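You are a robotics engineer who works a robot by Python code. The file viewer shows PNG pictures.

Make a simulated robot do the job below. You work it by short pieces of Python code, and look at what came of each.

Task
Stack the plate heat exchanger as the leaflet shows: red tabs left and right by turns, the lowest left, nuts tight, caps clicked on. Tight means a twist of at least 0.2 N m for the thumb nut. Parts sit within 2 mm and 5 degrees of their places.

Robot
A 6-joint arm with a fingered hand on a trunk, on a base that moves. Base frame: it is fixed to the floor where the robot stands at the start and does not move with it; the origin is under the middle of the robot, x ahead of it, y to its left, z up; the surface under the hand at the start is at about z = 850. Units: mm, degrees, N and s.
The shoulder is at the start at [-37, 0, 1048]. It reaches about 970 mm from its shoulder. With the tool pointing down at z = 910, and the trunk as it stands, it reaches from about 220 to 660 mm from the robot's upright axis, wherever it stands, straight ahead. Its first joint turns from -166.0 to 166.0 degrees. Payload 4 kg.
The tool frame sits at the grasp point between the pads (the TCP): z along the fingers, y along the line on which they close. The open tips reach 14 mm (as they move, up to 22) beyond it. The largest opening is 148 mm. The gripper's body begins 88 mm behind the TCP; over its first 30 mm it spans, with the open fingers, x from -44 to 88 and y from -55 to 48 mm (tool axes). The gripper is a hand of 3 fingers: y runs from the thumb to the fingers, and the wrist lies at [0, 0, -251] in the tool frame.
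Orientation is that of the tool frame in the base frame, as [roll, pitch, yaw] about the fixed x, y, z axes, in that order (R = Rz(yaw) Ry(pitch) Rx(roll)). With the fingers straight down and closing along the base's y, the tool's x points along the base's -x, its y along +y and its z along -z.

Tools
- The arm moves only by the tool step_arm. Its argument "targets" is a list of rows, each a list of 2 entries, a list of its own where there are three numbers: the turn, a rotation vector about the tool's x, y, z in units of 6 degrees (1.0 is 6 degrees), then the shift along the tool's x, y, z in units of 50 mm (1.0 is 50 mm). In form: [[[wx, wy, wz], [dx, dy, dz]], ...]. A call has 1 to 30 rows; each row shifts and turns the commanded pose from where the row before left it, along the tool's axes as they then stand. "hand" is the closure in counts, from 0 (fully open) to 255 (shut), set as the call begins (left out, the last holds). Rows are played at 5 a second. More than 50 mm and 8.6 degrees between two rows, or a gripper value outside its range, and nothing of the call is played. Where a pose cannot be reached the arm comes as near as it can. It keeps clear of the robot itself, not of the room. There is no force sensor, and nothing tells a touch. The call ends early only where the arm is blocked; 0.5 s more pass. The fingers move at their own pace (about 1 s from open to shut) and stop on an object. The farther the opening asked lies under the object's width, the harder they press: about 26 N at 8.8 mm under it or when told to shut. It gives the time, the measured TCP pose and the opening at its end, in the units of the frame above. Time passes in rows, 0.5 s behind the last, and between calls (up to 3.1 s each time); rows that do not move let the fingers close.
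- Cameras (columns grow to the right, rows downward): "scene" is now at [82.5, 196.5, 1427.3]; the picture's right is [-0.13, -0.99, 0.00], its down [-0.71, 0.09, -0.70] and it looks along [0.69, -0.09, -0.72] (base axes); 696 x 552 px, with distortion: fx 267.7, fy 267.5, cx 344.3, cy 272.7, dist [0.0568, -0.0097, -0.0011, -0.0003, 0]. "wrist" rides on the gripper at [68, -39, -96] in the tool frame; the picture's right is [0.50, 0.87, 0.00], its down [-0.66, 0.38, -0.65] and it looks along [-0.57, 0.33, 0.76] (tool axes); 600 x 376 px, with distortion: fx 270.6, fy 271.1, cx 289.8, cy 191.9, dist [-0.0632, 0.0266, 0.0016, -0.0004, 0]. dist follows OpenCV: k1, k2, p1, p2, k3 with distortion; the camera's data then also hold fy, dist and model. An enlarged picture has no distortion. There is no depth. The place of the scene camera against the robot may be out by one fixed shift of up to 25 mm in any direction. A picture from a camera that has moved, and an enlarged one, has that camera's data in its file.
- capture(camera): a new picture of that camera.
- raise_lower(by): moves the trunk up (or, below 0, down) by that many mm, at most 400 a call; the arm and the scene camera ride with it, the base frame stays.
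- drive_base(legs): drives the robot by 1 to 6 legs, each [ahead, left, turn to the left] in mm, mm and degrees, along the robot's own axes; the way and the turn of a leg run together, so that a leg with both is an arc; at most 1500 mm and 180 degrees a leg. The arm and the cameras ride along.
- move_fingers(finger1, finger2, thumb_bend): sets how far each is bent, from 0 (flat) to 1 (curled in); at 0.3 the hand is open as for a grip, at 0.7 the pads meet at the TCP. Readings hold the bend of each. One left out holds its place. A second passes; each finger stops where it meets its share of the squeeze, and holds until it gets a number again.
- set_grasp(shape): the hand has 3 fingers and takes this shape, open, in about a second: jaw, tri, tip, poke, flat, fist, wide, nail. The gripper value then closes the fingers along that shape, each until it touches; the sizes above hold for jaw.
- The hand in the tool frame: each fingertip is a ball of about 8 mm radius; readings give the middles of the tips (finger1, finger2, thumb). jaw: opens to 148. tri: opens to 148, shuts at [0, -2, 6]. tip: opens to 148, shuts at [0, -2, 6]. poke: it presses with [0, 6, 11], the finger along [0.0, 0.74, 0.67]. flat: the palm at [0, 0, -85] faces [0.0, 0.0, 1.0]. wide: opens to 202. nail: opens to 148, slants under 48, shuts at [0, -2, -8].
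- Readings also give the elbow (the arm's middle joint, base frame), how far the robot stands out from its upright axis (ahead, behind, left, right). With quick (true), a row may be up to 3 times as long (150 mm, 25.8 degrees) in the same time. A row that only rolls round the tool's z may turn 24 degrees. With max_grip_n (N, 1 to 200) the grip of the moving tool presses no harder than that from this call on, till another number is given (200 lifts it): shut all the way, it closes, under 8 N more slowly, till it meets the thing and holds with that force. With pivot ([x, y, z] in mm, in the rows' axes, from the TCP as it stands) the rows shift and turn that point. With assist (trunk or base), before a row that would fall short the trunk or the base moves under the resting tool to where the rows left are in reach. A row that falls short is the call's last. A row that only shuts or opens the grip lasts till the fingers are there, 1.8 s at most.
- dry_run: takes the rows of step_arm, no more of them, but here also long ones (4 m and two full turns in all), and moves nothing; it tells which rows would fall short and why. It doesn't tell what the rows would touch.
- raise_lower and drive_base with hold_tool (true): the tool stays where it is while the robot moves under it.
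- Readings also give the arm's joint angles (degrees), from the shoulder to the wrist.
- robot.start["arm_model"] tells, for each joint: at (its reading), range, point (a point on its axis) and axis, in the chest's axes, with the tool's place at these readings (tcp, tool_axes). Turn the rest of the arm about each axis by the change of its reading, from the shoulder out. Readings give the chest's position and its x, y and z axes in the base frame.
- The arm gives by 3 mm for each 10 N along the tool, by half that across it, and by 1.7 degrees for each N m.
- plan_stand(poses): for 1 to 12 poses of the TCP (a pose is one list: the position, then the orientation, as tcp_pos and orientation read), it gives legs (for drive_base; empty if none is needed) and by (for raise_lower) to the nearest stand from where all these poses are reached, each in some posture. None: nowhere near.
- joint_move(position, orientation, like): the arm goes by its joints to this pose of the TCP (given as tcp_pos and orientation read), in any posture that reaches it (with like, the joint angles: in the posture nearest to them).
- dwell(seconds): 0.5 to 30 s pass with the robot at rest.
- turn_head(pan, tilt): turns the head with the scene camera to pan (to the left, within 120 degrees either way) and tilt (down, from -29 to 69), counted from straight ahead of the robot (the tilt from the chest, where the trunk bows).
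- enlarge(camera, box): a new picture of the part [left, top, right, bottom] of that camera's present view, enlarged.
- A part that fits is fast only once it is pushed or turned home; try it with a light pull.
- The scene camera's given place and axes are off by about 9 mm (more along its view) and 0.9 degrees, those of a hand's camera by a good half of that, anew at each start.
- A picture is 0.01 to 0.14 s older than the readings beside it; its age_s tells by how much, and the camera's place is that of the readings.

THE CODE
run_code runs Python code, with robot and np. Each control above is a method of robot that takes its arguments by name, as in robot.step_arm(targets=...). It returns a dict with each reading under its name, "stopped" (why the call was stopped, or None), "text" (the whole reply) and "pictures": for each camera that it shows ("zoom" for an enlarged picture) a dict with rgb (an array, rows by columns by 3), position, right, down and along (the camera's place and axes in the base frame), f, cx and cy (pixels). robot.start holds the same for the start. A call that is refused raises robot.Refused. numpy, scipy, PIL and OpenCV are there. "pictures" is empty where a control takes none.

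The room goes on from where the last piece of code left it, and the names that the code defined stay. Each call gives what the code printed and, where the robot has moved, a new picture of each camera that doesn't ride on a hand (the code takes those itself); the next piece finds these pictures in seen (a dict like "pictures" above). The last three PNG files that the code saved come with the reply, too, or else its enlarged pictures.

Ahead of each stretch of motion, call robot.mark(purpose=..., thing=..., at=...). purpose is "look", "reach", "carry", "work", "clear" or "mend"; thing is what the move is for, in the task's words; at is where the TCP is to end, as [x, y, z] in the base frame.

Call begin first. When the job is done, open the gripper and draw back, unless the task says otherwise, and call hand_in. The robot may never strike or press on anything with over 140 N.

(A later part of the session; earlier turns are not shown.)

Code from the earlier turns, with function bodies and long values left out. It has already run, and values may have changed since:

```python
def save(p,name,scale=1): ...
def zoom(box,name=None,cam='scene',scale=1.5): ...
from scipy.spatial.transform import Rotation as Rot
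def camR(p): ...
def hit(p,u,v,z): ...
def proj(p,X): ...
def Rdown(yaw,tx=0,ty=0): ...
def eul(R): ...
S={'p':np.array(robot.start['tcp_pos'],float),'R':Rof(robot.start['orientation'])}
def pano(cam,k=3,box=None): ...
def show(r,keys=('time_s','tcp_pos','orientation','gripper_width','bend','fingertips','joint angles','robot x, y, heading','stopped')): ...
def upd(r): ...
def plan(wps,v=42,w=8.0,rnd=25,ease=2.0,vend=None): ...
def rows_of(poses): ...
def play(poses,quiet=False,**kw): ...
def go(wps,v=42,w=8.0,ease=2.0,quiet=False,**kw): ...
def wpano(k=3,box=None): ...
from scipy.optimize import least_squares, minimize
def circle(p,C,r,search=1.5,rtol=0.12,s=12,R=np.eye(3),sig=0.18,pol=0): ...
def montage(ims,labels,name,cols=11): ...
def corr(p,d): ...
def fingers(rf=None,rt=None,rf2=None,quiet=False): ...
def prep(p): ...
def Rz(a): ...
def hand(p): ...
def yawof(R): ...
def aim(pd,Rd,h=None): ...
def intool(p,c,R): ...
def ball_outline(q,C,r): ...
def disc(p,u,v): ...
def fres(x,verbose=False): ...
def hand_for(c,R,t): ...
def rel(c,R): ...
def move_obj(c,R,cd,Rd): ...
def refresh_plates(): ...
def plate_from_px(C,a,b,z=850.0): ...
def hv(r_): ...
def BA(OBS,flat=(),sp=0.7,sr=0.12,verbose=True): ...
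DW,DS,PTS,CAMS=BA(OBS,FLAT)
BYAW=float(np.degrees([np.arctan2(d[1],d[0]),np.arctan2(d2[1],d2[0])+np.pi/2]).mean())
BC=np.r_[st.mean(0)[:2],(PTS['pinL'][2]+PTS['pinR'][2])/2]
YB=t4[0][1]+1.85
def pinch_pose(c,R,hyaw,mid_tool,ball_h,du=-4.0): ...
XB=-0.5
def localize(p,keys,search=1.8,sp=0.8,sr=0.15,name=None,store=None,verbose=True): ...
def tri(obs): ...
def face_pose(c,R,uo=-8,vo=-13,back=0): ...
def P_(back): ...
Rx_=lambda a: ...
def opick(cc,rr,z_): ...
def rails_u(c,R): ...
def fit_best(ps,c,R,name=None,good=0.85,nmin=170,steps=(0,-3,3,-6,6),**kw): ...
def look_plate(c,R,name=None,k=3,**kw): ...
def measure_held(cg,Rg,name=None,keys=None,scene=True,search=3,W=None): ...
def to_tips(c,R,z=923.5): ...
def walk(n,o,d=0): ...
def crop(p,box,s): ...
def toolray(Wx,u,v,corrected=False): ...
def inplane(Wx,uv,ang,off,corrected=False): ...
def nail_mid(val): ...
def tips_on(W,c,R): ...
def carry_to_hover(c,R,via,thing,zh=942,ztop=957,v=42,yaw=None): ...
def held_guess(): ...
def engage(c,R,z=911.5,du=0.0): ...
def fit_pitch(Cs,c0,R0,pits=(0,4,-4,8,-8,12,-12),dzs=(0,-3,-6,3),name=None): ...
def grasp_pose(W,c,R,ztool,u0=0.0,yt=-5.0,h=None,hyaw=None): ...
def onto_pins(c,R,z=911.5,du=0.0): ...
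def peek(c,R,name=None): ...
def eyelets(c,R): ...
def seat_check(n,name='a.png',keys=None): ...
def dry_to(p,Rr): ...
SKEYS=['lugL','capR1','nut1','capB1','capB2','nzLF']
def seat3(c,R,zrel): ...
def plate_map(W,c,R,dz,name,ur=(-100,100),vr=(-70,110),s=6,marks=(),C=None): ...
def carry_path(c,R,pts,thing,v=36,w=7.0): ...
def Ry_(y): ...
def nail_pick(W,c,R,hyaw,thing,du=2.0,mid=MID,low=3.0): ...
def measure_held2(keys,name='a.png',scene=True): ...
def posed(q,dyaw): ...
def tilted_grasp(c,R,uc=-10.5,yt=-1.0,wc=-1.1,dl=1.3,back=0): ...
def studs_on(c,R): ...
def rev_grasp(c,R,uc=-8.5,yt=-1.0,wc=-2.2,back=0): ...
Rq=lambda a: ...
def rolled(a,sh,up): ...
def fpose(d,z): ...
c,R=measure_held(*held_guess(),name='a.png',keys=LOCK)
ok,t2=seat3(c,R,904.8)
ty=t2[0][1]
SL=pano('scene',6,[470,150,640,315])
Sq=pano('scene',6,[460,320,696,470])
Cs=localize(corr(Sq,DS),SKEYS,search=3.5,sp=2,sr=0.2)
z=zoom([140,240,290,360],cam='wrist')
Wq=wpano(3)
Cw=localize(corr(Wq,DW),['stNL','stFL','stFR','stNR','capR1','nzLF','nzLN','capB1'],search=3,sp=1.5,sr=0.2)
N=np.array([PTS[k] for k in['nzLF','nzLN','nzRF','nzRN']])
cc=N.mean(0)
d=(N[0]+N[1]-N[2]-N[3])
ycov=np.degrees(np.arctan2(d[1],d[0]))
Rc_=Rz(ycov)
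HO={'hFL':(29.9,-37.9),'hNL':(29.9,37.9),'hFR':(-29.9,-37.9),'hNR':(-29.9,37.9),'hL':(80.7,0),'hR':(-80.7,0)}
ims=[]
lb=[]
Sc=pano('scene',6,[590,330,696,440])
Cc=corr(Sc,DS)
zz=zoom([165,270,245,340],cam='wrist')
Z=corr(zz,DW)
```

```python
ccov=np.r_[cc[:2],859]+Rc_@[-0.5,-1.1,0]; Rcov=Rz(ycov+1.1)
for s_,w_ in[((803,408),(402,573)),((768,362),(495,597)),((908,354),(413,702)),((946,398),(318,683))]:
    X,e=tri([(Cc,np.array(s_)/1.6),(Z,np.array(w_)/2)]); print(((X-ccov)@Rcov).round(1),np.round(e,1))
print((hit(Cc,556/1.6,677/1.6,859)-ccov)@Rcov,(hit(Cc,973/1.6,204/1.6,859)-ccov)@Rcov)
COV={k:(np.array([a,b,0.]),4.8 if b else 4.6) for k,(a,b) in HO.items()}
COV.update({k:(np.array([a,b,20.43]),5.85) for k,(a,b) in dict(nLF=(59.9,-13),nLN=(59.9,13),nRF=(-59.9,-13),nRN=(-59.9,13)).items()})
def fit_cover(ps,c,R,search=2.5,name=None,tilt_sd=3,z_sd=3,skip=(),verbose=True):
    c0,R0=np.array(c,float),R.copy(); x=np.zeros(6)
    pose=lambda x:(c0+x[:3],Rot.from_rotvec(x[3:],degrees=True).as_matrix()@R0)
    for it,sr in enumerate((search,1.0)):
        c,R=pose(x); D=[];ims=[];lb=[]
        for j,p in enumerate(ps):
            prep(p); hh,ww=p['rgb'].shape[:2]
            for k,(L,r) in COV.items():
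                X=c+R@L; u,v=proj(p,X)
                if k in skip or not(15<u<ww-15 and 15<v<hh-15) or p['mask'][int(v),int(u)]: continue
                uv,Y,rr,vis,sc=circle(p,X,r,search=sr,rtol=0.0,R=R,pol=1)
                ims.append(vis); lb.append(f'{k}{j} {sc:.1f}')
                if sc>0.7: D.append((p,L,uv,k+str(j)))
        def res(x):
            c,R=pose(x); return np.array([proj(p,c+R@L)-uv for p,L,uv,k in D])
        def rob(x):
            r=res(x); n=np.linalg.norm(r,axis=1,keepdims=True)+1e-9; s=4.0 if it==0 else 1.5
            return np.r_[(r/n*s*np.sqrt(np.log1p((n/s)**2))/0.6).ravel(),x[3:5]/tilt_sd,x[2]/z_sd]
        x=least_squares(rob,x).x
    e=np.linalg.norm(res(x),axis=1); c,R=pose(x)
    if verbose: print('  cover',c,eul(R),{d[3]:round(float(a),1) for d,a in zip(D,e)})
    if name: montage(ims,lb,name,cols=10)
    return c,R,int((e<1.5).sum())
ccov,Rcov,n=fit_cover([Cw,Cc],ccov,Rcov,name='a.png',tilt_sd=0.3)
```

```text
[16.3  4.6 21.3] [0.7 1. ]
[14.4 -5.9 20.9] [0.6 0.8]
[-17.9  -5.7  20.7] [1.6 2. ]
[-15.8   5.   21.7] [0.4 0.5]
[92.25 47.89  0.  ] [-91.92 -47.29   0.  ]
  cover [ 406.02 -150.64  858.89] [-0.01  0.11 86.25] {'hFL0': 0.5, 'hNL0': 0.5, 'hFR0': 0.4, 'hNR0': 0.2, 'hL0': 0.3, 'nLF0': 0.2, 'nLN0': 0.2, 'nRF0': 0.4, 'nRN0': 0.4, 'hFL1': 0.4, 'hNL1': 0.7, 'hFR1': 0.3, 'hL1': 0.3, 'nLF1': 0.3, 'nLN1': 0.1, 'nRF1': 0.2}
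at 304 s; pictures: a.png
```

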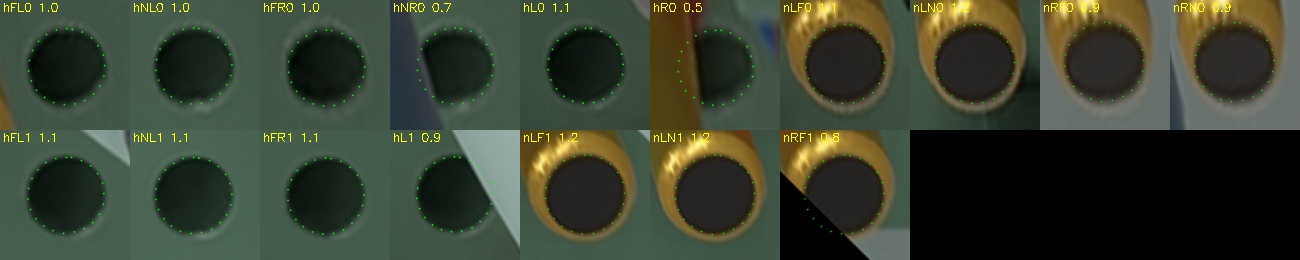

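```python
r=upd(robot.set_grasp(shape='jaw')); show(r)
go([(S['p']+[0,0,48],S['R'],25)],ease=1.2,max_grip_n=200,quiet=True)
def cover_grasp(c,R,up=0,yt=-6.5):
    Rd=Rdown(yawof(R)); return c+[0,0,12+up]-Rd@np.array([XB,yt+YB,6.0]),Rd
ph,Rh=cover_grasp(ccov,Rcov,up=28)
robot.mark(purpose='reach',thing='cover',at=[412,-151,877])
wps=[(np.array([408,20,968.]),Rh),(ph+[0,15,25],Rh),(ph,Rh,20)]
ps=plan(wps); dd=robot.dry_run(targets=rows_of(ps))['text']; assert 'every row' in dd,dd
play(ps,hand=hv(31))
W=wpano(3); C0=corr(W,DW); c,R,n=fit_cover([C0],ccov,Rcov,search=3.5,name='a.png',tilt_sd=1); save(W,'b.png'); print(tips_on(W,c,R))
```

```text
time_s: 304.7 | tcp_pos: [405.3, 117.3, 910.3] | orientation: [-180.0, -0.1, 86.7] | gripper_width: 146.5 | bend: [0.3, 0.3, 0.31] | fingertips: [[69.8, 41.0, 5.9], [-70.8, 40.7, 6.0], [0.5, -82.3, 5.8]] | joint angles: [40.2, 2.1, 0.0, 131.9, 10.7, 38.7, -45.1] | robot x, y, heading: [170.1, 329.8, -0.1] | stopped: None
time_s: 308.4 | tcp_pos: [411.2, -151.0, 906.4] | orientation: [-179.9, 0.1, 86.2] | gripper_width: 43.1 | bend: [0.59, 0.59, 0.58] | fingertips: [[24.0, 13.7, 4.7], [-25.1, 13.8, 6.0], [-0.6, -29.9, 5.9]] | joint angles: [61.6, 31.2, 0.0, 89.4, 10.9, 54.9, -63.9] | robot x, y, heading: [170.1, 329.8, -0.1] | stopped: None
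   err [-1.01 -0.46  1.51] [ 0.1  -0.1   0.05]
  cover [ 405.75 -151.07  858.65] [-0.22  0.33 86.23] {'hFL0': 0.4, 'hNL0': 0.0, 'hFR0': 0.2, 'hR0': 0.5, 'nLF0': 0.0, 'nLN0': 0.1, 'nRF0': 0.5, 'nRN0': 0.1}
[[ 24.44 -21.11  41.93]
 [-24.66 -21.13  40.53]
 [ -0.09  22.54  40.88]]
at 308 s; pictures: scene, a.png, b.png
```

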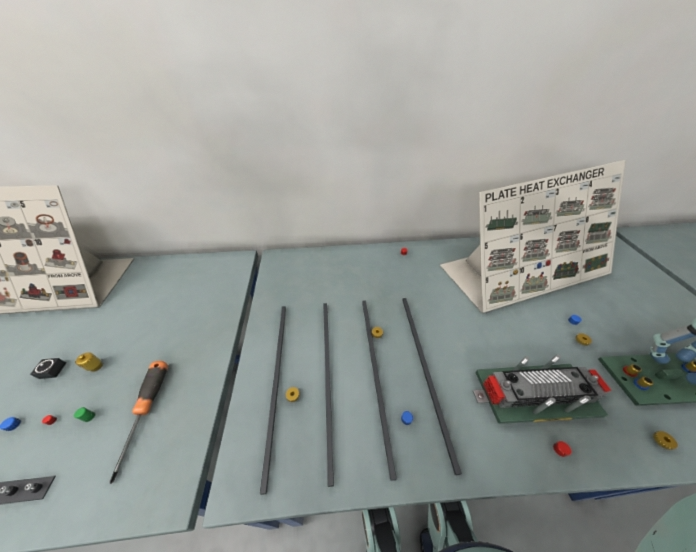

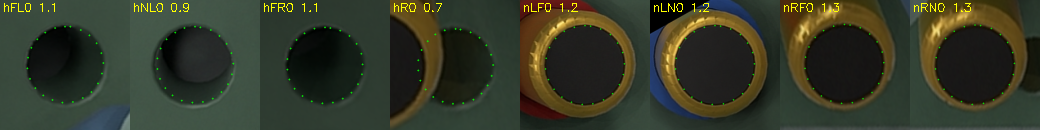

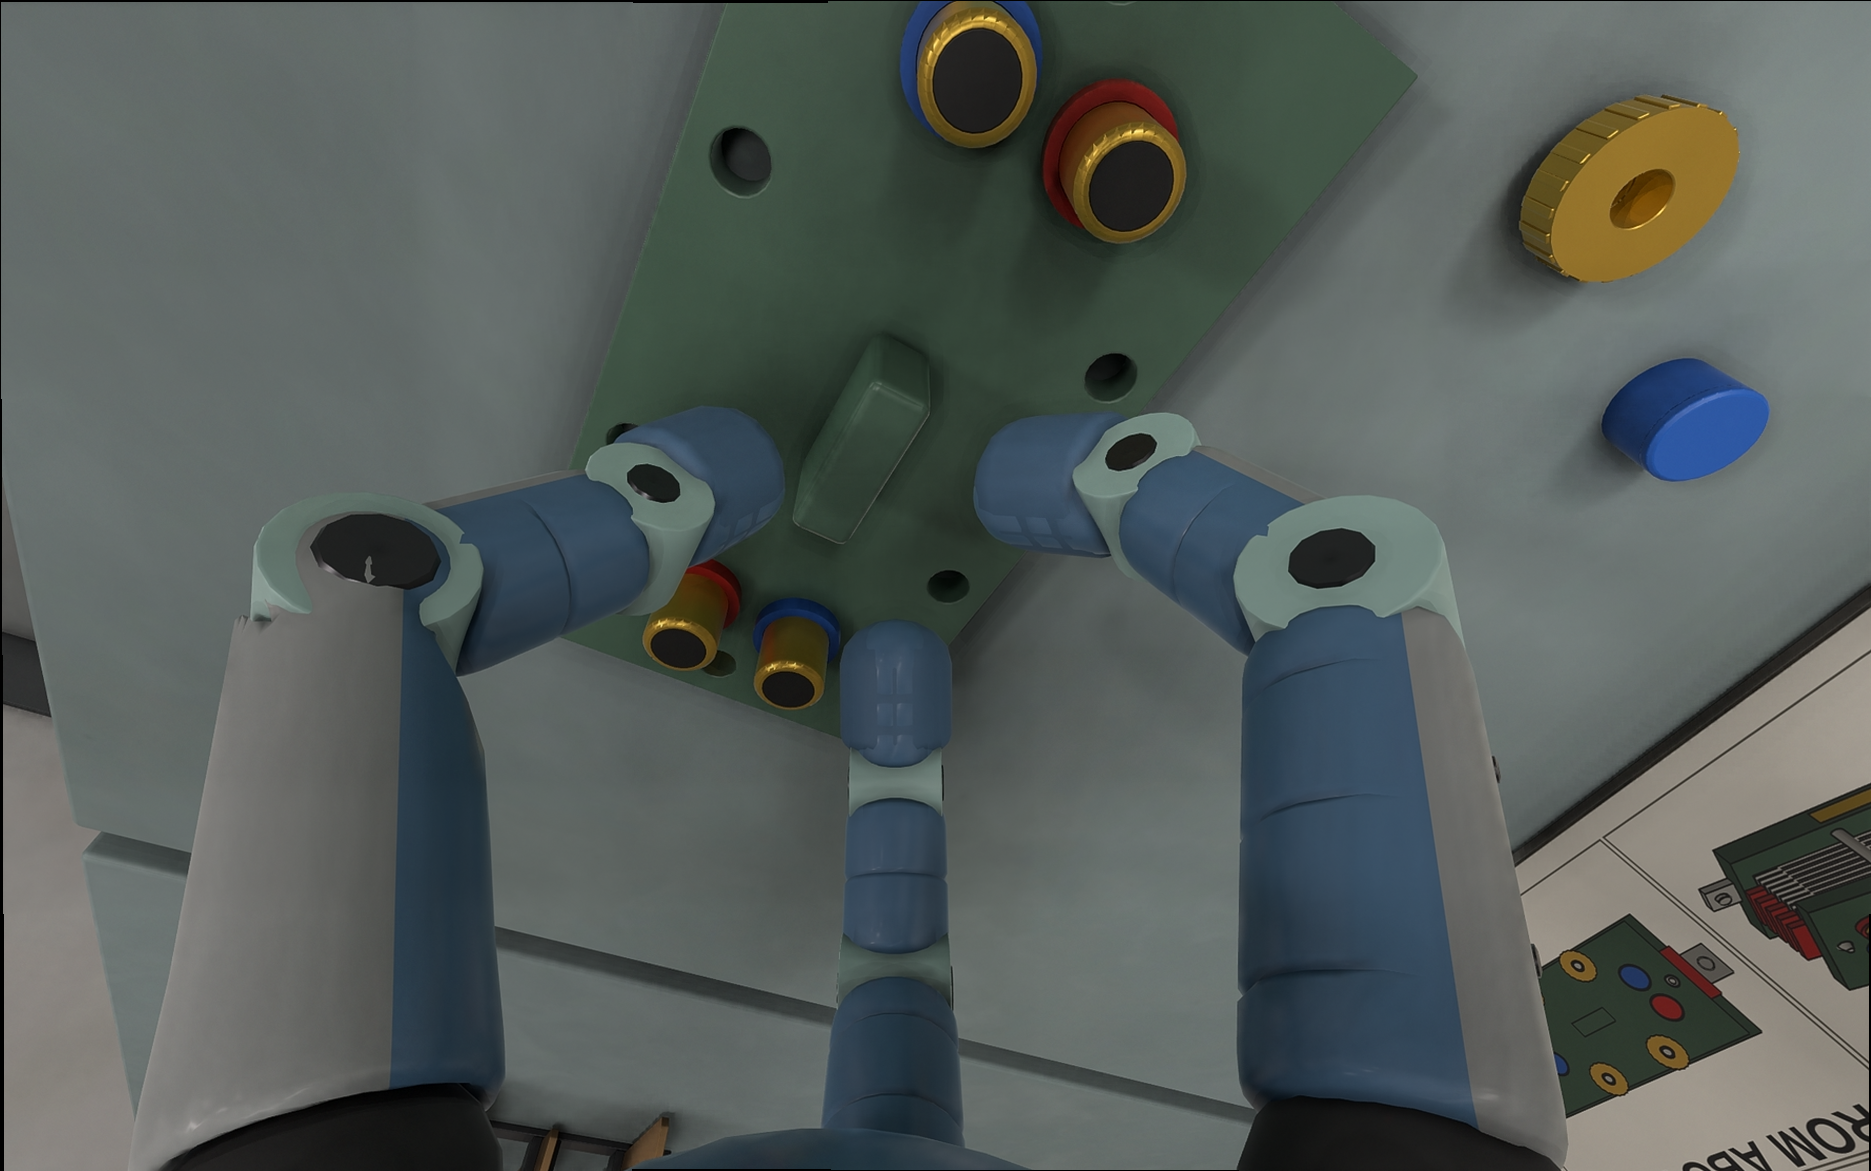

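```python
pd,Rd=cover_grasp(c,Rz(yawof(R)),up=-0.5,yt=-4.7); pg,Rg=aim(pd,Rd,hand(W)); print(pg-S['p'])
go([(pg+[0,0,16],Rg,14),(pg,Rg,8)],ease=1.3)
W=wpano(3); c,R,n=fit_cover([corr(W,DW)],c,R,search=3,tilt_sd=1); T=tips_on(W,c,R); print(T)
assert abs(T[:,2]-12).max()<2.5
fingers(13,11.5)
W=wpano(3); c,R,n=fit_cover([corr(W,DW)],c,R,search=3,tilt_sd=1); T=tips_on(W,c,R); print(T); S['t']=intool(W,c,R); print(S['t'][0],eul(S['t'][1]))
robot.mark(purpose='carry',thing='cover',at=[412,116,930])
go([(S['p']+[0,0,13],S['R'],6)],ease=1.0)
cg,Rg=held_guess(); W=wpano(3); c,R,n=fit_cover([corr(W,DW)],cg,Rg,search=4,tilt_sd=4,name='a.png'); T=tips_on(W,c,R); print(T); S['t']=intool(W,c,R); print(S['t'][0],eul(S['t'][1])); save(W,'b.png')
```

```text
[ -2.85  -0.03 -29.17]
time_s: 309.7 | tcp_pos: [410.5, -150.7, 877.6] | orientation: [180.0, -0.2, 86.2] | gripper_width: 45.3 | bend: [0.58, 0.58, 0.58] | fingertips: [[26.7, 15.2, 6.1], [-26.3, 15.1, 5.6], [0.7, -31.2, 5.4]] | joint angles: [61.5, 33.5, 0.0, 90.7, 11.8, 51.7, -64.9] | robot x, y, heading: [170.1, 329.8, -0.1] | stopped: None
   err [ 1.14 -0.12  1.88] [ 0.04 -0.01  0.13]
  cover [ 406.28 -150.06  859.13] [-0.32  0.09 86.28] {'hNL0': 0.1, 'hFR0': 0.5, 'nLF0': 0.2, 'nLN0': 0.2, 'nRF0': 0.4, 'nRN0': 0.3}
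[[ 27.37 -19.75  12.35]
 [-25.63 -19.55  12.48]
 [  1.46  26.7   13.08]]
time_s: 311.0 | tcp_pos: [410.2, -150.6, 877.5] | orientation: [180.0, -0.2, 86.2] | gripper_width: 9.6 | bend: [0.66, 0.66, 0.69] | fingertips: [[10.6, 8.9, 7.6], [-10.7, 8.8, 7.1], [0.0, -13.0, 7.2]] | joint angles: [61.5, 33.5, 0.0, 90.7, 11.7, 51.7, -64.9] | robot x, y, heading: [170.1, 329.8, -0.1] | stopped: None
   radii [13.84 13.85 13.  ]
  cover [ 408.99 -150.22  859.4 ] [-0.22  0.08 86.17] {'hFL0': 0.5, 'hNL0': 0.1, 'nLF0': 0.2, 'nLN0': 0.1, 'nRF0': 0.4, 'nRN0': 0.3}
[[ 11.38 -10.28  10.39]
 [ -9.92 -10.18  10.75]
 [  0.78  11.62  10.8 ]]
[-0.85 -1.34 17.95] [179.8   -0.39  -0.01]
time_s: 312.0 | tcp_pos: [410.6, -151.7, 889.4] | orientation: [180.0, -0.2, 86.2] | gripper_width: 9.7 | bend: [0.67, 0.67, 0.67] | fingertips: [[9.9, 9.2, 5.9], [-10.8, 7.9, 6.7], [0.1, -13.7, 5.8]] | joint angles: [61.8, 32.6, 0.0, 90.1, 11.6, 53.2, -64.8] | robot x, y, heading: [170.1, 329.8, -0.1] | stopped: None
   err [ 1.24 -1.12  0.68] [ 0.04 -0.01  0.13]
  cover [ 407.36 -150.95  873.1 ] [ 0.1  -0.41 85.34] {'hFL0': 0.5, 'hNL0': 1.6, 'nLF0': 1.2, 'nLN0': 0.7, 'nRF0': 0.2, 'nRN0': 0.4}
[[ 10.88 -11.89  10.62]
 [ -9.83 -10.88   9.87]
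 [  0.77  10.87  10.74]]
[-0.79 -2.84 16.54] [-179.98    0.15    0.79]
at 312 s; pictures: scene, a.png, b.png
```

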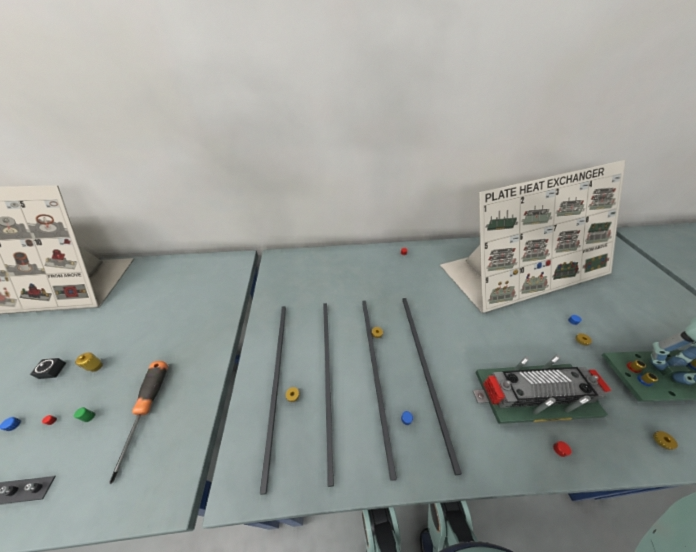

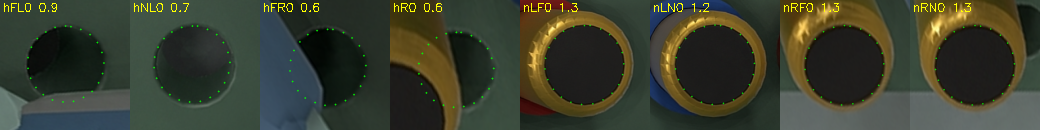

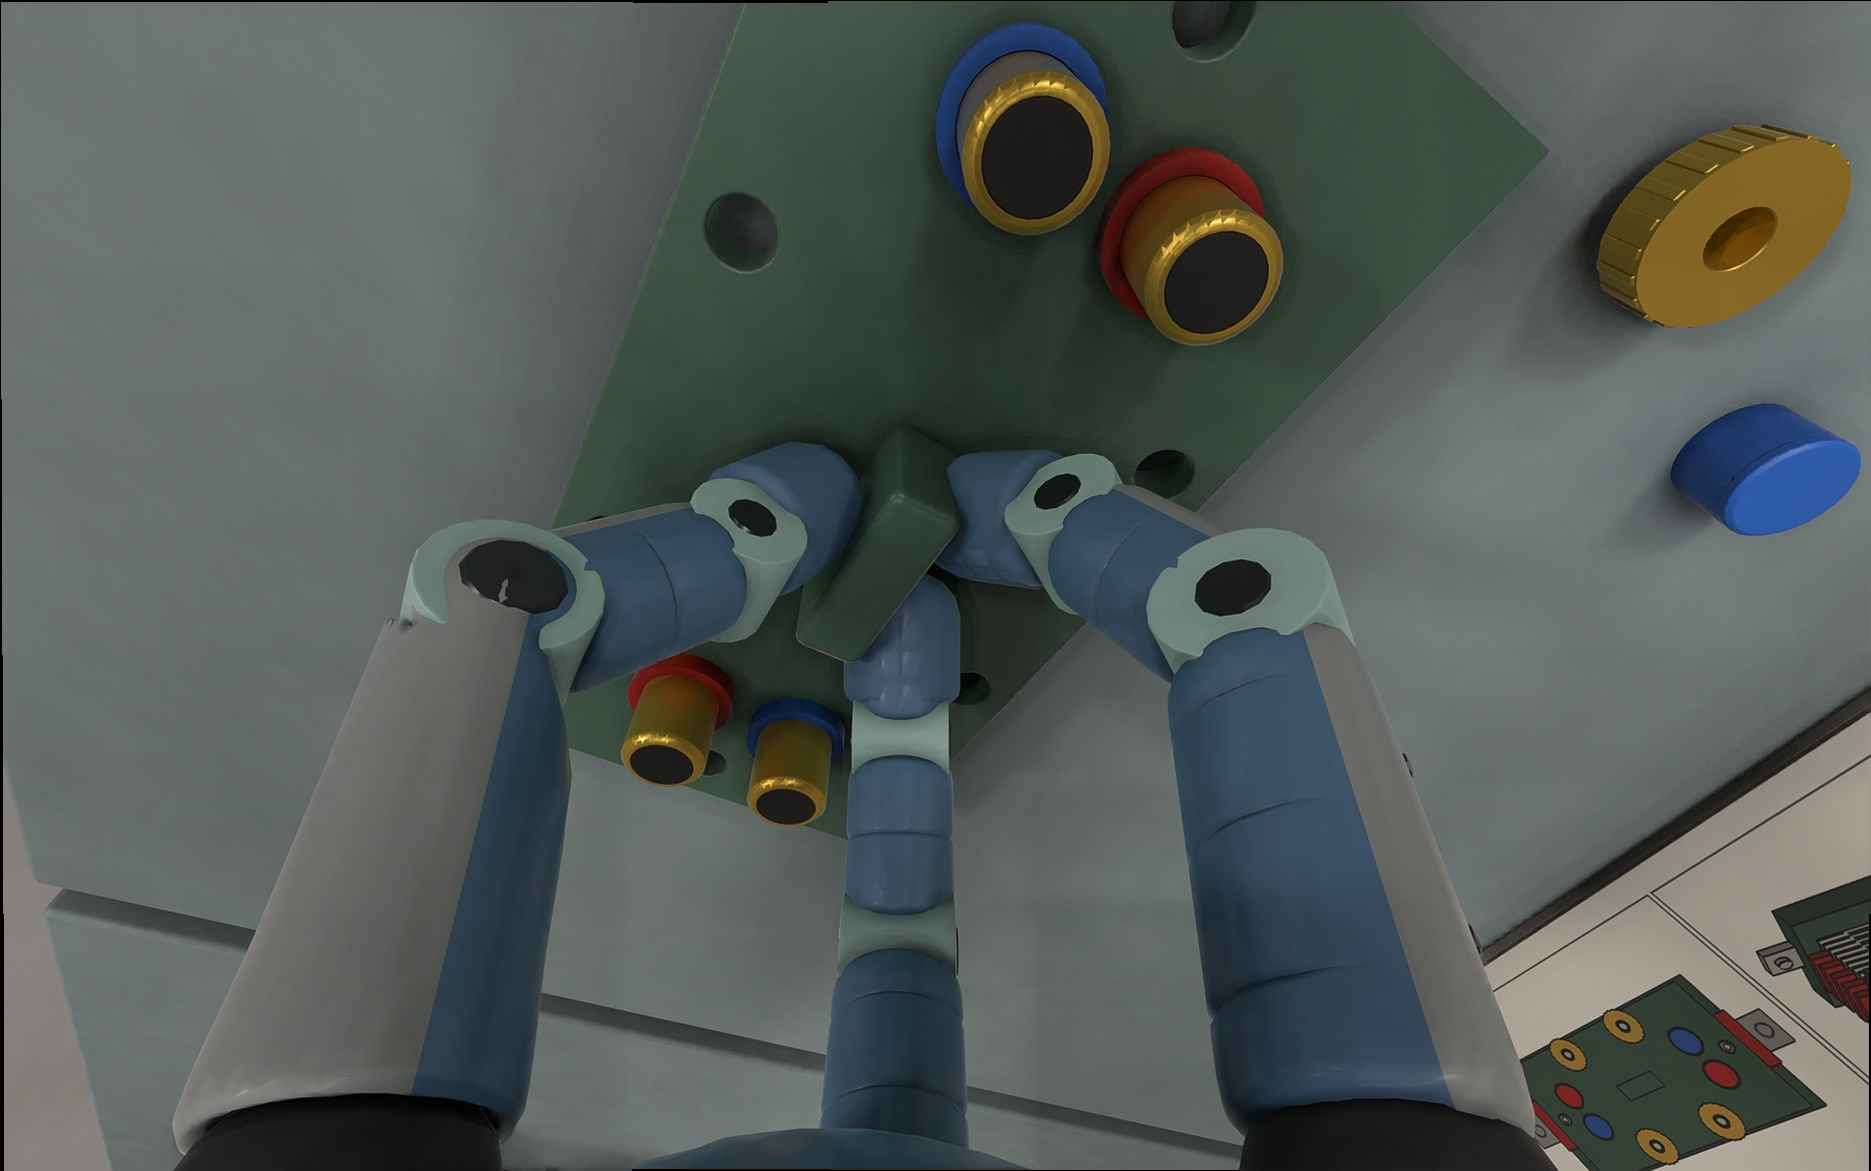

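```python
W=wpano(3); c,R,n=fit_cover([corr(W,DW)],c,R,search=2,tilt_sd=4); S['t']=intool(W,c,R); print(S['t'][0],eul(S['t'][1]))
pts=[(c+[0,6,45],yawof(R),22),((407,-85,958),BYAW,30),((407.5,95,958),BYAW,30),(np.r_[BC[:2],946],BYAW,14)]
carry_path(c,R,pts,'cover',v=30)
def cover_now(name=None,keys=('capR1','capB1','nut1','nut2','stNL','pinL'),scene=True,search=3):
    cg,Rg=held_guess(); W=wpano(3); C0=corr(W,DW); c,R,n=fit_cover([C0],cg,Rg,search=3,tilt_sd=4,skip=('hL','hR')); t=intool(W,c,R); S['t']=t; S['W']=W; print('  in tool',t[0],eul(t[1]))
    C=localize(C0,list(keys),search=search,sp=1.5,sr=0.15,name=name)
    c1=C['position']+camR(C)@camR(C0).T@(c-C0['position']); R1=camR(C)@camR(C0).T@R; print('  raw  :',rel(c,R)); print('  wrist:',rel(c1,R1)); S['C']=C
    c2=R2=None
    if scene:
        Sp=pano('scene',6,[460,300,696,470]); CS=localize(corr(Sp,DS),['lugL','capR1','nut1','nut2','capB1'],search=3.5,sp=2,sr=0.2); S['CS']=CS
        c2,R2,n=fit_cover([CS],c1,R1,search=2,tilt_sd=0.1,z_sd=0.05); print('  scene:',rel(c2,R2))
    return c1,R1,c2,R2
c1,R1,c2,R2=cover_now('a.png'); save(S['W'],'b.png'); save(S['CS'],'c.png')
```

```text
cover [ 407.35 -150.94  873.12] [ 0.1  -0.43 85.34] {'hFL0': 0.5, 'hNL0': 1.3, 'nLF0': 1.2, 'nLN0': 0.7, 'nRF0': 0.3, 'nRN0': 0.4}
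[-0.78 -2.85 16.52] [-179.99    0.17    0.79]
15 rows
time_s: 315.4 | tcp_pos: [410.5, 116.1, 960.4] | orientation: [179.7, 0.4, 87.7] | gripper_width: 9.6 | bend: [0.67, 0.67, 0.67] | fingertips: [[9.9, 9.2, 5.9], [-10.8, 7.9, 6.7], [0.1, -13.7, 5.8]] | joint angles: [40.8, -3.3, 0.0, 127.9, 9.1, 47.6, -44.2] | robot x, y, heading: [170.1, 329.8, -0.1] | stopped: None
   err [ 0.97 -0.86 -1.2 ] [-0.17 -0.18  0.04]
  cover [408.51 114.89 942.9 ] [-1.01  0.33 86.62] {'hFR0': 0.3, 'nLF0': 0.1, 'nLN0': 0.1, 'nRF0': 0.6, 'nRN0': 0.3}
  in tool [-1.06 -2.43 17.08] [179.34  -0.04   1.03]
  loc [ 1.28  0.51 -1.02  0.1  -0.   -0.03] {'capR1': 0.3, 'capB1': 0.2, 'nut2': 0.4, 'stNL': 0.2}
  raw  : along -1.48 across -1.05 over pins 25.65 angles [-1.01  0.33 -0.13]
  wrist: along -0.41 across -1.90 over pins 26.60 angles [-0.95  0.24 -0.1 ]
  loc [-0.1  -0.8  -1.41 -0.04 -0.08  0.02] {'lugL': 0.4, 'capR1': 0.5, 'nut1': 12.6, 'nut2': 0.2, 'capB1': 12.7}
  cover [409.7  115.87 943.85] [-0.9   0.32 86.68] {'hFL0': 0.7, 'hNL0': 1.1, 'hFR0': 0.5, 'hNR0': 2.2, 'hL0': 0.7, 'nLF0': 0.4, 'nLN0': 0.3}
  scene: along -0.43 across -2.18 over pins 26.61 angles [-0.9   0.32 -0.06]
at 315 s; pictures: scene, a.png, b.png, c.png
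```

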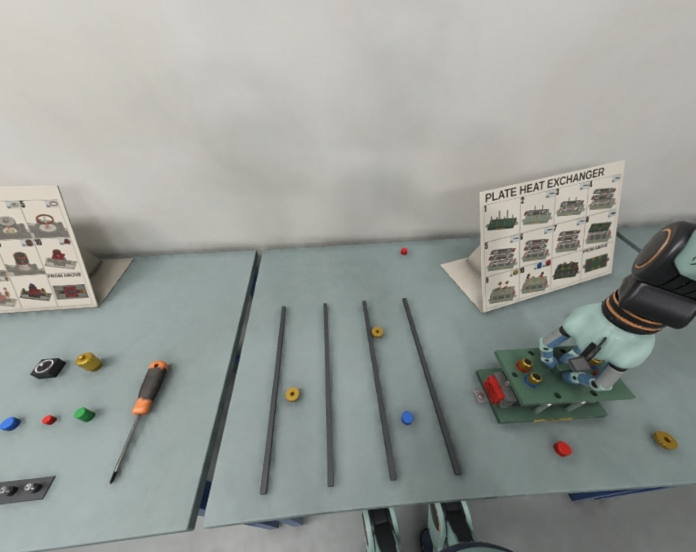

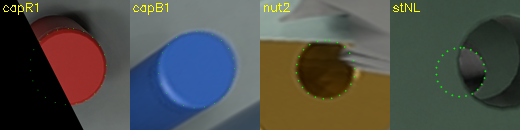

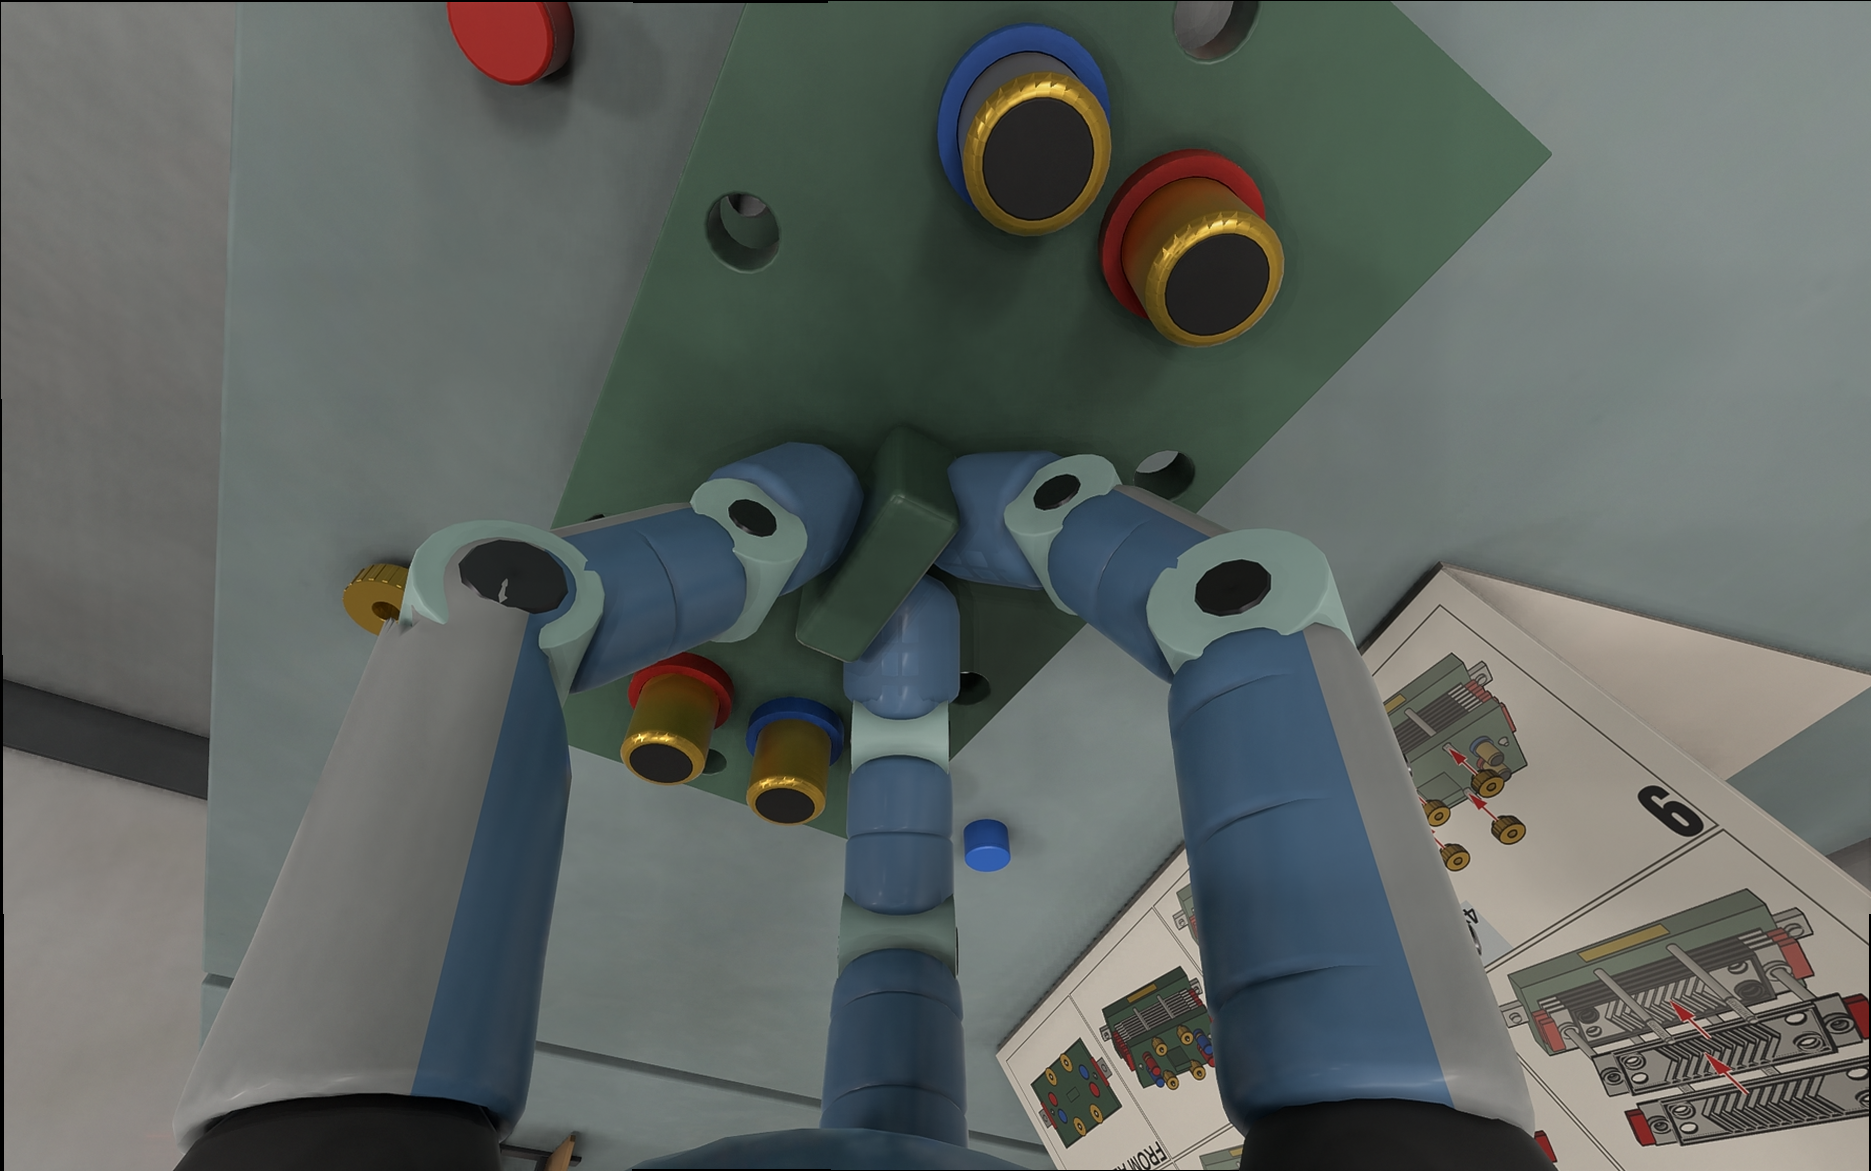

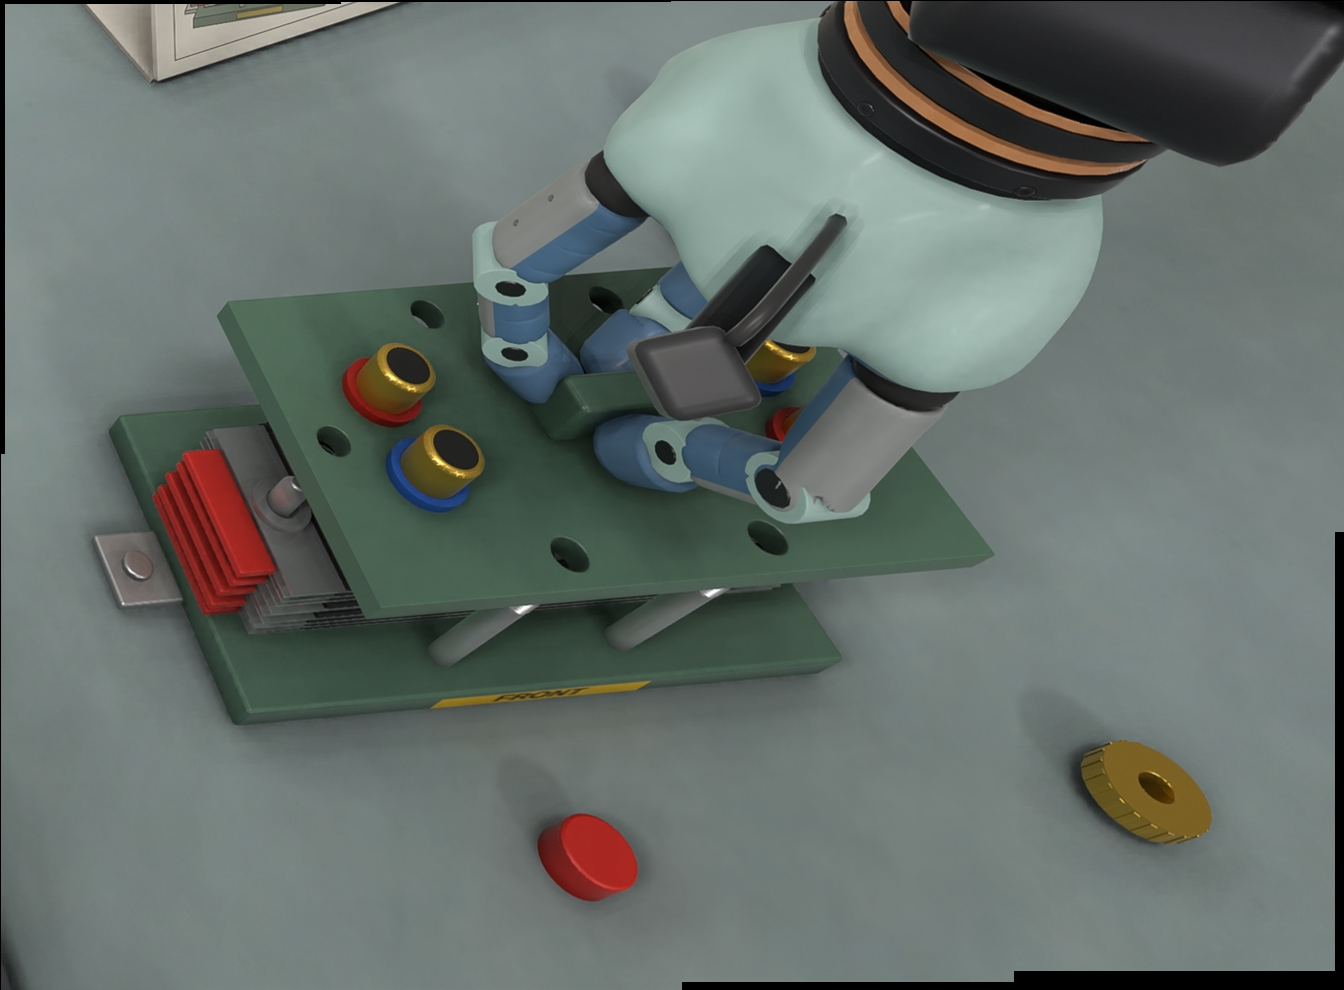

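```python
c,R,n=fit_cover([S['C'],S['CS']],c1,R1,search=1.5,tilt_sd=4,z_sd=0.5,skip=('hR','hNR'),name='a.png'); print(rel(c,R))
pc,Rc=move_obj(c,R,np.r_[BC[:2],941.0],Rz(BYAW)); print(pc-S['p'])
go([(pc+[0,0,1.5],Rc,4),(pc,Rc,3)],ease=1.2)
c1,R1,c2,R2=cover_now('b.png')
c,R,n=fit_cover([S['C'],S['CS']],c1,R1,search=1.5,tilt_sd=4,z_sd=0.5,skip=('hR','hNR')); print(rel(c,R))
z=zoom([210,40,270,95],cam='wrist'); save(z,'c.png',1.5)
```

```text
cover [409.53 115.85 943.74] [-0.99  0.32 86.61] {'hFR0': 0.1, 'nLF0': 0.4, 'nLN0': 0.5, 'nRF0': 0.8, 'nRN0': 0.6, 'hFL1': 1.2, 'hNL1': 1.1, 'hFR1': 1.2, 'hL1': 0.8, 'nLF1': 0.9, 'nLN1': 0.9}
along -0.46 across -2.01 over pins 26.50 angles [-0.99  0.32 -0.13]
[-1.68  0.45 -2.74]
time_s: 316.1 | tcp_pos: [409.3, 117.0, 959.0] | orientation: [-179.5, 0.1, 87.5] | gripper_width: 9.6 | bend: [0.67, 0.67, 0.67] | fingertips: [[9.9, 9.2, 5.9], [-10.8, 7.9, 6.7], [0.1, -13.7, 5.8]] | joint angles: [40.5, -2.9, 0.0, 127.8, 8.4, 47.9, -43.5] | robot x, y, heading: [170.1, 329.8, -0.1] | stopped: None
   err [ 1.46 -0.41  0.14] [-0.35 -0.22  0.37]
  cover [407.11 117.03 942.14] [ 0.13  0.16 86.49] {'nLF0': 0.0, 'nLN0': 0.0, 'nRF0': 0.1, 'nRN0': 0.1}
  in tool [-1.04 -2.58 17.02] [179.64  -0.01   1.09]
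  loc [-0.01  0.94 -0.23 -0.02  0.16  0.08] {'capR1': 0.2, 'capB1': 0.2, 'nut2': 0.3, 'stNL': 0.2}
  raw  : along 0.58 across 0.47 over pins 24.90 angles [ 0.13  0.16 -0.26]
  wrist: along 0.25 across -0.20 over pins 25.69 angles [-0.03  0.09 -0.22]
  loc [ 0.04 -0.77 -1.41 -0.05 -0.08  0.02] {'lugL': 0.4, 'capR1': 0.5, 'nut1': 11.1, 'nut2': 0.2, 'capB1': 14.2}
  cover [407.89 116.98 942.94] [-0.04  0.19 86.56] {'hFL0': 0.8, 'hNL0': 0.7, 'hFR0': 1.1, 'hNR0': 1.3, 'hL0': 0.8, 'nLF0': 0.2, 'nLN0': 0.2}
  scene: along 0.58 across -0.32 over pins 25.70 angles [-0.04  0.19 -0.19]
  cover [408.   116.5  942.58] [-0.25  0.37 86.46] {'nLF0': 0.4, 'nLN0': 0.9, 'nRF0': 0.6, 'nRN0': 0.5, 'hFL1': 1.4, 'hNL1': 0.8, 'hFR1': 1.3, 'hL1': 1.0, 'nLF1': 0.6, 'nLN1': 0.2}
along 0.10 across -0.45 over pins 25.34 angles [-0.25  0.37 -0.29]
at 316 s; pictures: scene, a.png, b.png, c.png
```

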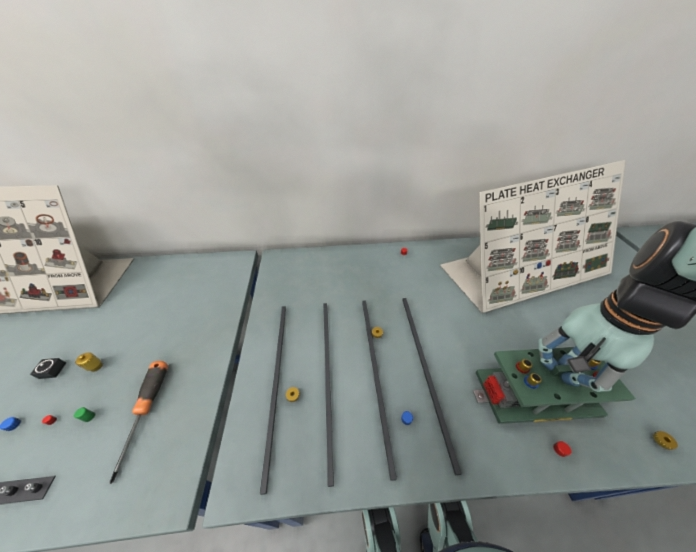

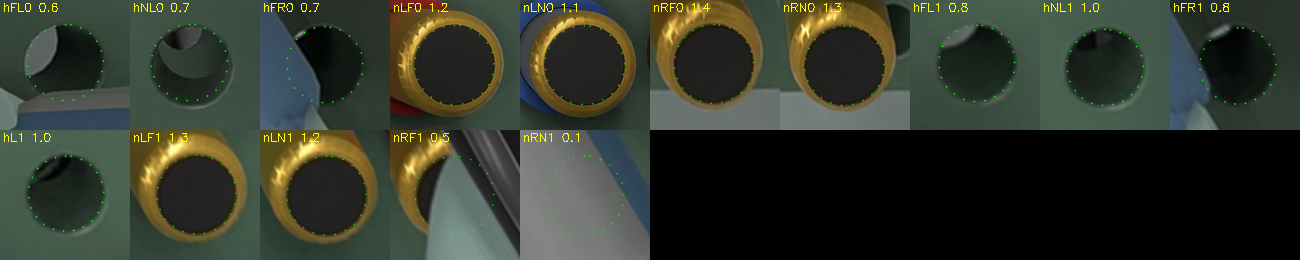

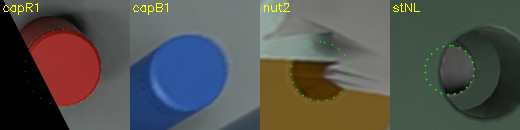

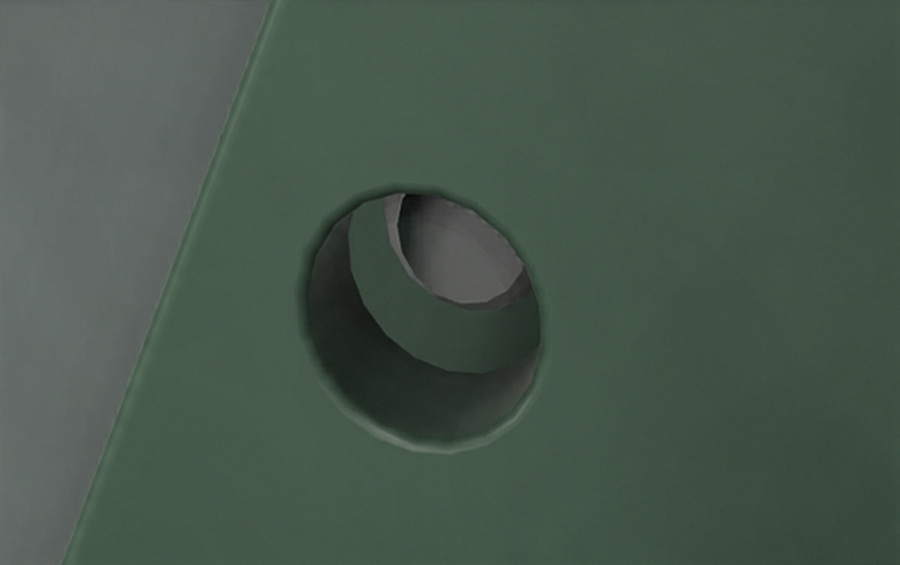

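```python
cm=(c1+c)/2; Rm=Rz(yawof(R1))@Rot.from_euler('xy',[-0.1,0.15],degrees=True).as_matrix()
pc,Rc=move_obj(cm,Rm,np.r_[BC[:2],929.5],Rz(BYAW)); t0=S['t']
go([(np.r_[pc[:2],S['p'][2]-2],Rc,3),(pc,Rc,5)],ease=1.2)
c1,R1,_,_=cover_now(scene=False); dt=S['t'][0]-t0[0]; print(dt)
assert abs(c1[2]-929.5)<2.5 and abs(dt[2])<1.0
go([(S['p']+[0,0,911.8-c1[2]],S['R'],6)],ease=1.3)
c1,R1,c2,R2=cover_now('a.png',keys=('capR1','capB1','nut2','stNL','stFL','stFR','pinL')); save(S['W'],'b.png'); save(S['CS'],'c.png')
```

```text
time_s: 317.4 | tcp_pos: [408.3, 116.6, 945.5] | orientation: [-179.1, -0.3, 88.2] | gripper_width: 9.6 | bend: [0.68, 0.67, 0.67] | fingertips: [[9.9, 9.2, 5.9], [-10.8, 7.9, 6.7], [0.1, -13.7, 5.8]] | joint angles: [40.5, -1.3, 0.0, 128.5, 8.9, 46.2, -44.6] | robot x, y, heading: [170.1, 329.8, -0.1] | stopped: None
   err [ 0.77 -0.61 -0.11] [-0.05  0.02 -0.12]
  cover [405.68 116.26 928.02] [ 0.35 -0.25 87.03] {'hFL0': 1.7, 'hNL0': 0.5, 'nLF0': 0.2, 'nLN0': 0.1, 'nRF0': 0.4, 'nRN0': 0.3}
  in tool [-1.04 -2.5  17.02] [179.41  -0.05   1.06]
  loc [ 0.8   1.39 -0.79  0.12  0.08  0.02] {'capR1': 0.3, 'capB1': 0.1, 'nut2': 0.2, 'stNL': 0.2, 'pinL': 11.5}
  raw  : along -0.27 across 1.86 over pins 10.78 angles [ 0.35 -0.25  0.28]
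  wrist: along -0.03 across 0.79 over pins 12.10 angles [ 0.34 -0.39  0.31]
[ 0.    0.09 -0.  ]
time_s: 318.5 | tcp_pos: [408.5, 117.6, 929.3] | orientation: [-179.1, -0.3, 88.2] | gripper_width: 9.2 | bend: [0.68, 0.67, 0.67] | fingertips: [[10.6, 8.1, 4.6], [-10.8, 7.9, 6.7], [0.1, -13.7, 5.8]] | joint angles: [40.1, 0.6, 0.0, 129.5, 9.3, 43.3, -44.8] | robot x, y, heading: [170.0, 329.8, -0.1] | stopped: None
   err [0.97 0.39 1.23] [-0.05  0.02 -0.12]
  cover [406.93 116.21 912.83] [ 0.09  0.17 86.73] {'nLF0': 0.0, 'nLN0': 0.0, 'nRF0': 0.1, 'nRN0': 0.1}
  in tool [-1.18 -2.48 16.83] [179.17  -0.45   1.37]
  loc [-0.02 -0.17 -0.26  0.1   0.07  0.06] {'capR1': 1.0, 'capB1': 0.2, 'nut2': 0.6, 'stNL': 0.3, 'stFR': 0.4, 'pinL': 0.5}
  raw  : along -0.26 across 0.60 over pins -4.41 angles [ 0.09  0.17 -0.01]
  wrist: along 0.26 across 0.72 over pins -4.46 angles [ 0.07  0.03 -0.02]
  loc [-0.14 -0.64  0.11 -0.04  0.01  0.03] {'lugL': 0.9, 'capR1': 0.8, 'nut1': 7.6, 'nut2': 0.6, 'capB1': 0.7}
  cover [406.98 116.95 912.78] [ 0.07  0.03 86.68] {'nLF0': 0.0, 'nLN0': 0.0}
  scene: along 0.49 across 0.60 over pins -4.46 angles [ 0.07  0.03 -0.06]
at 319 s; pictures: scene, a.png, b.png, c.png
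```

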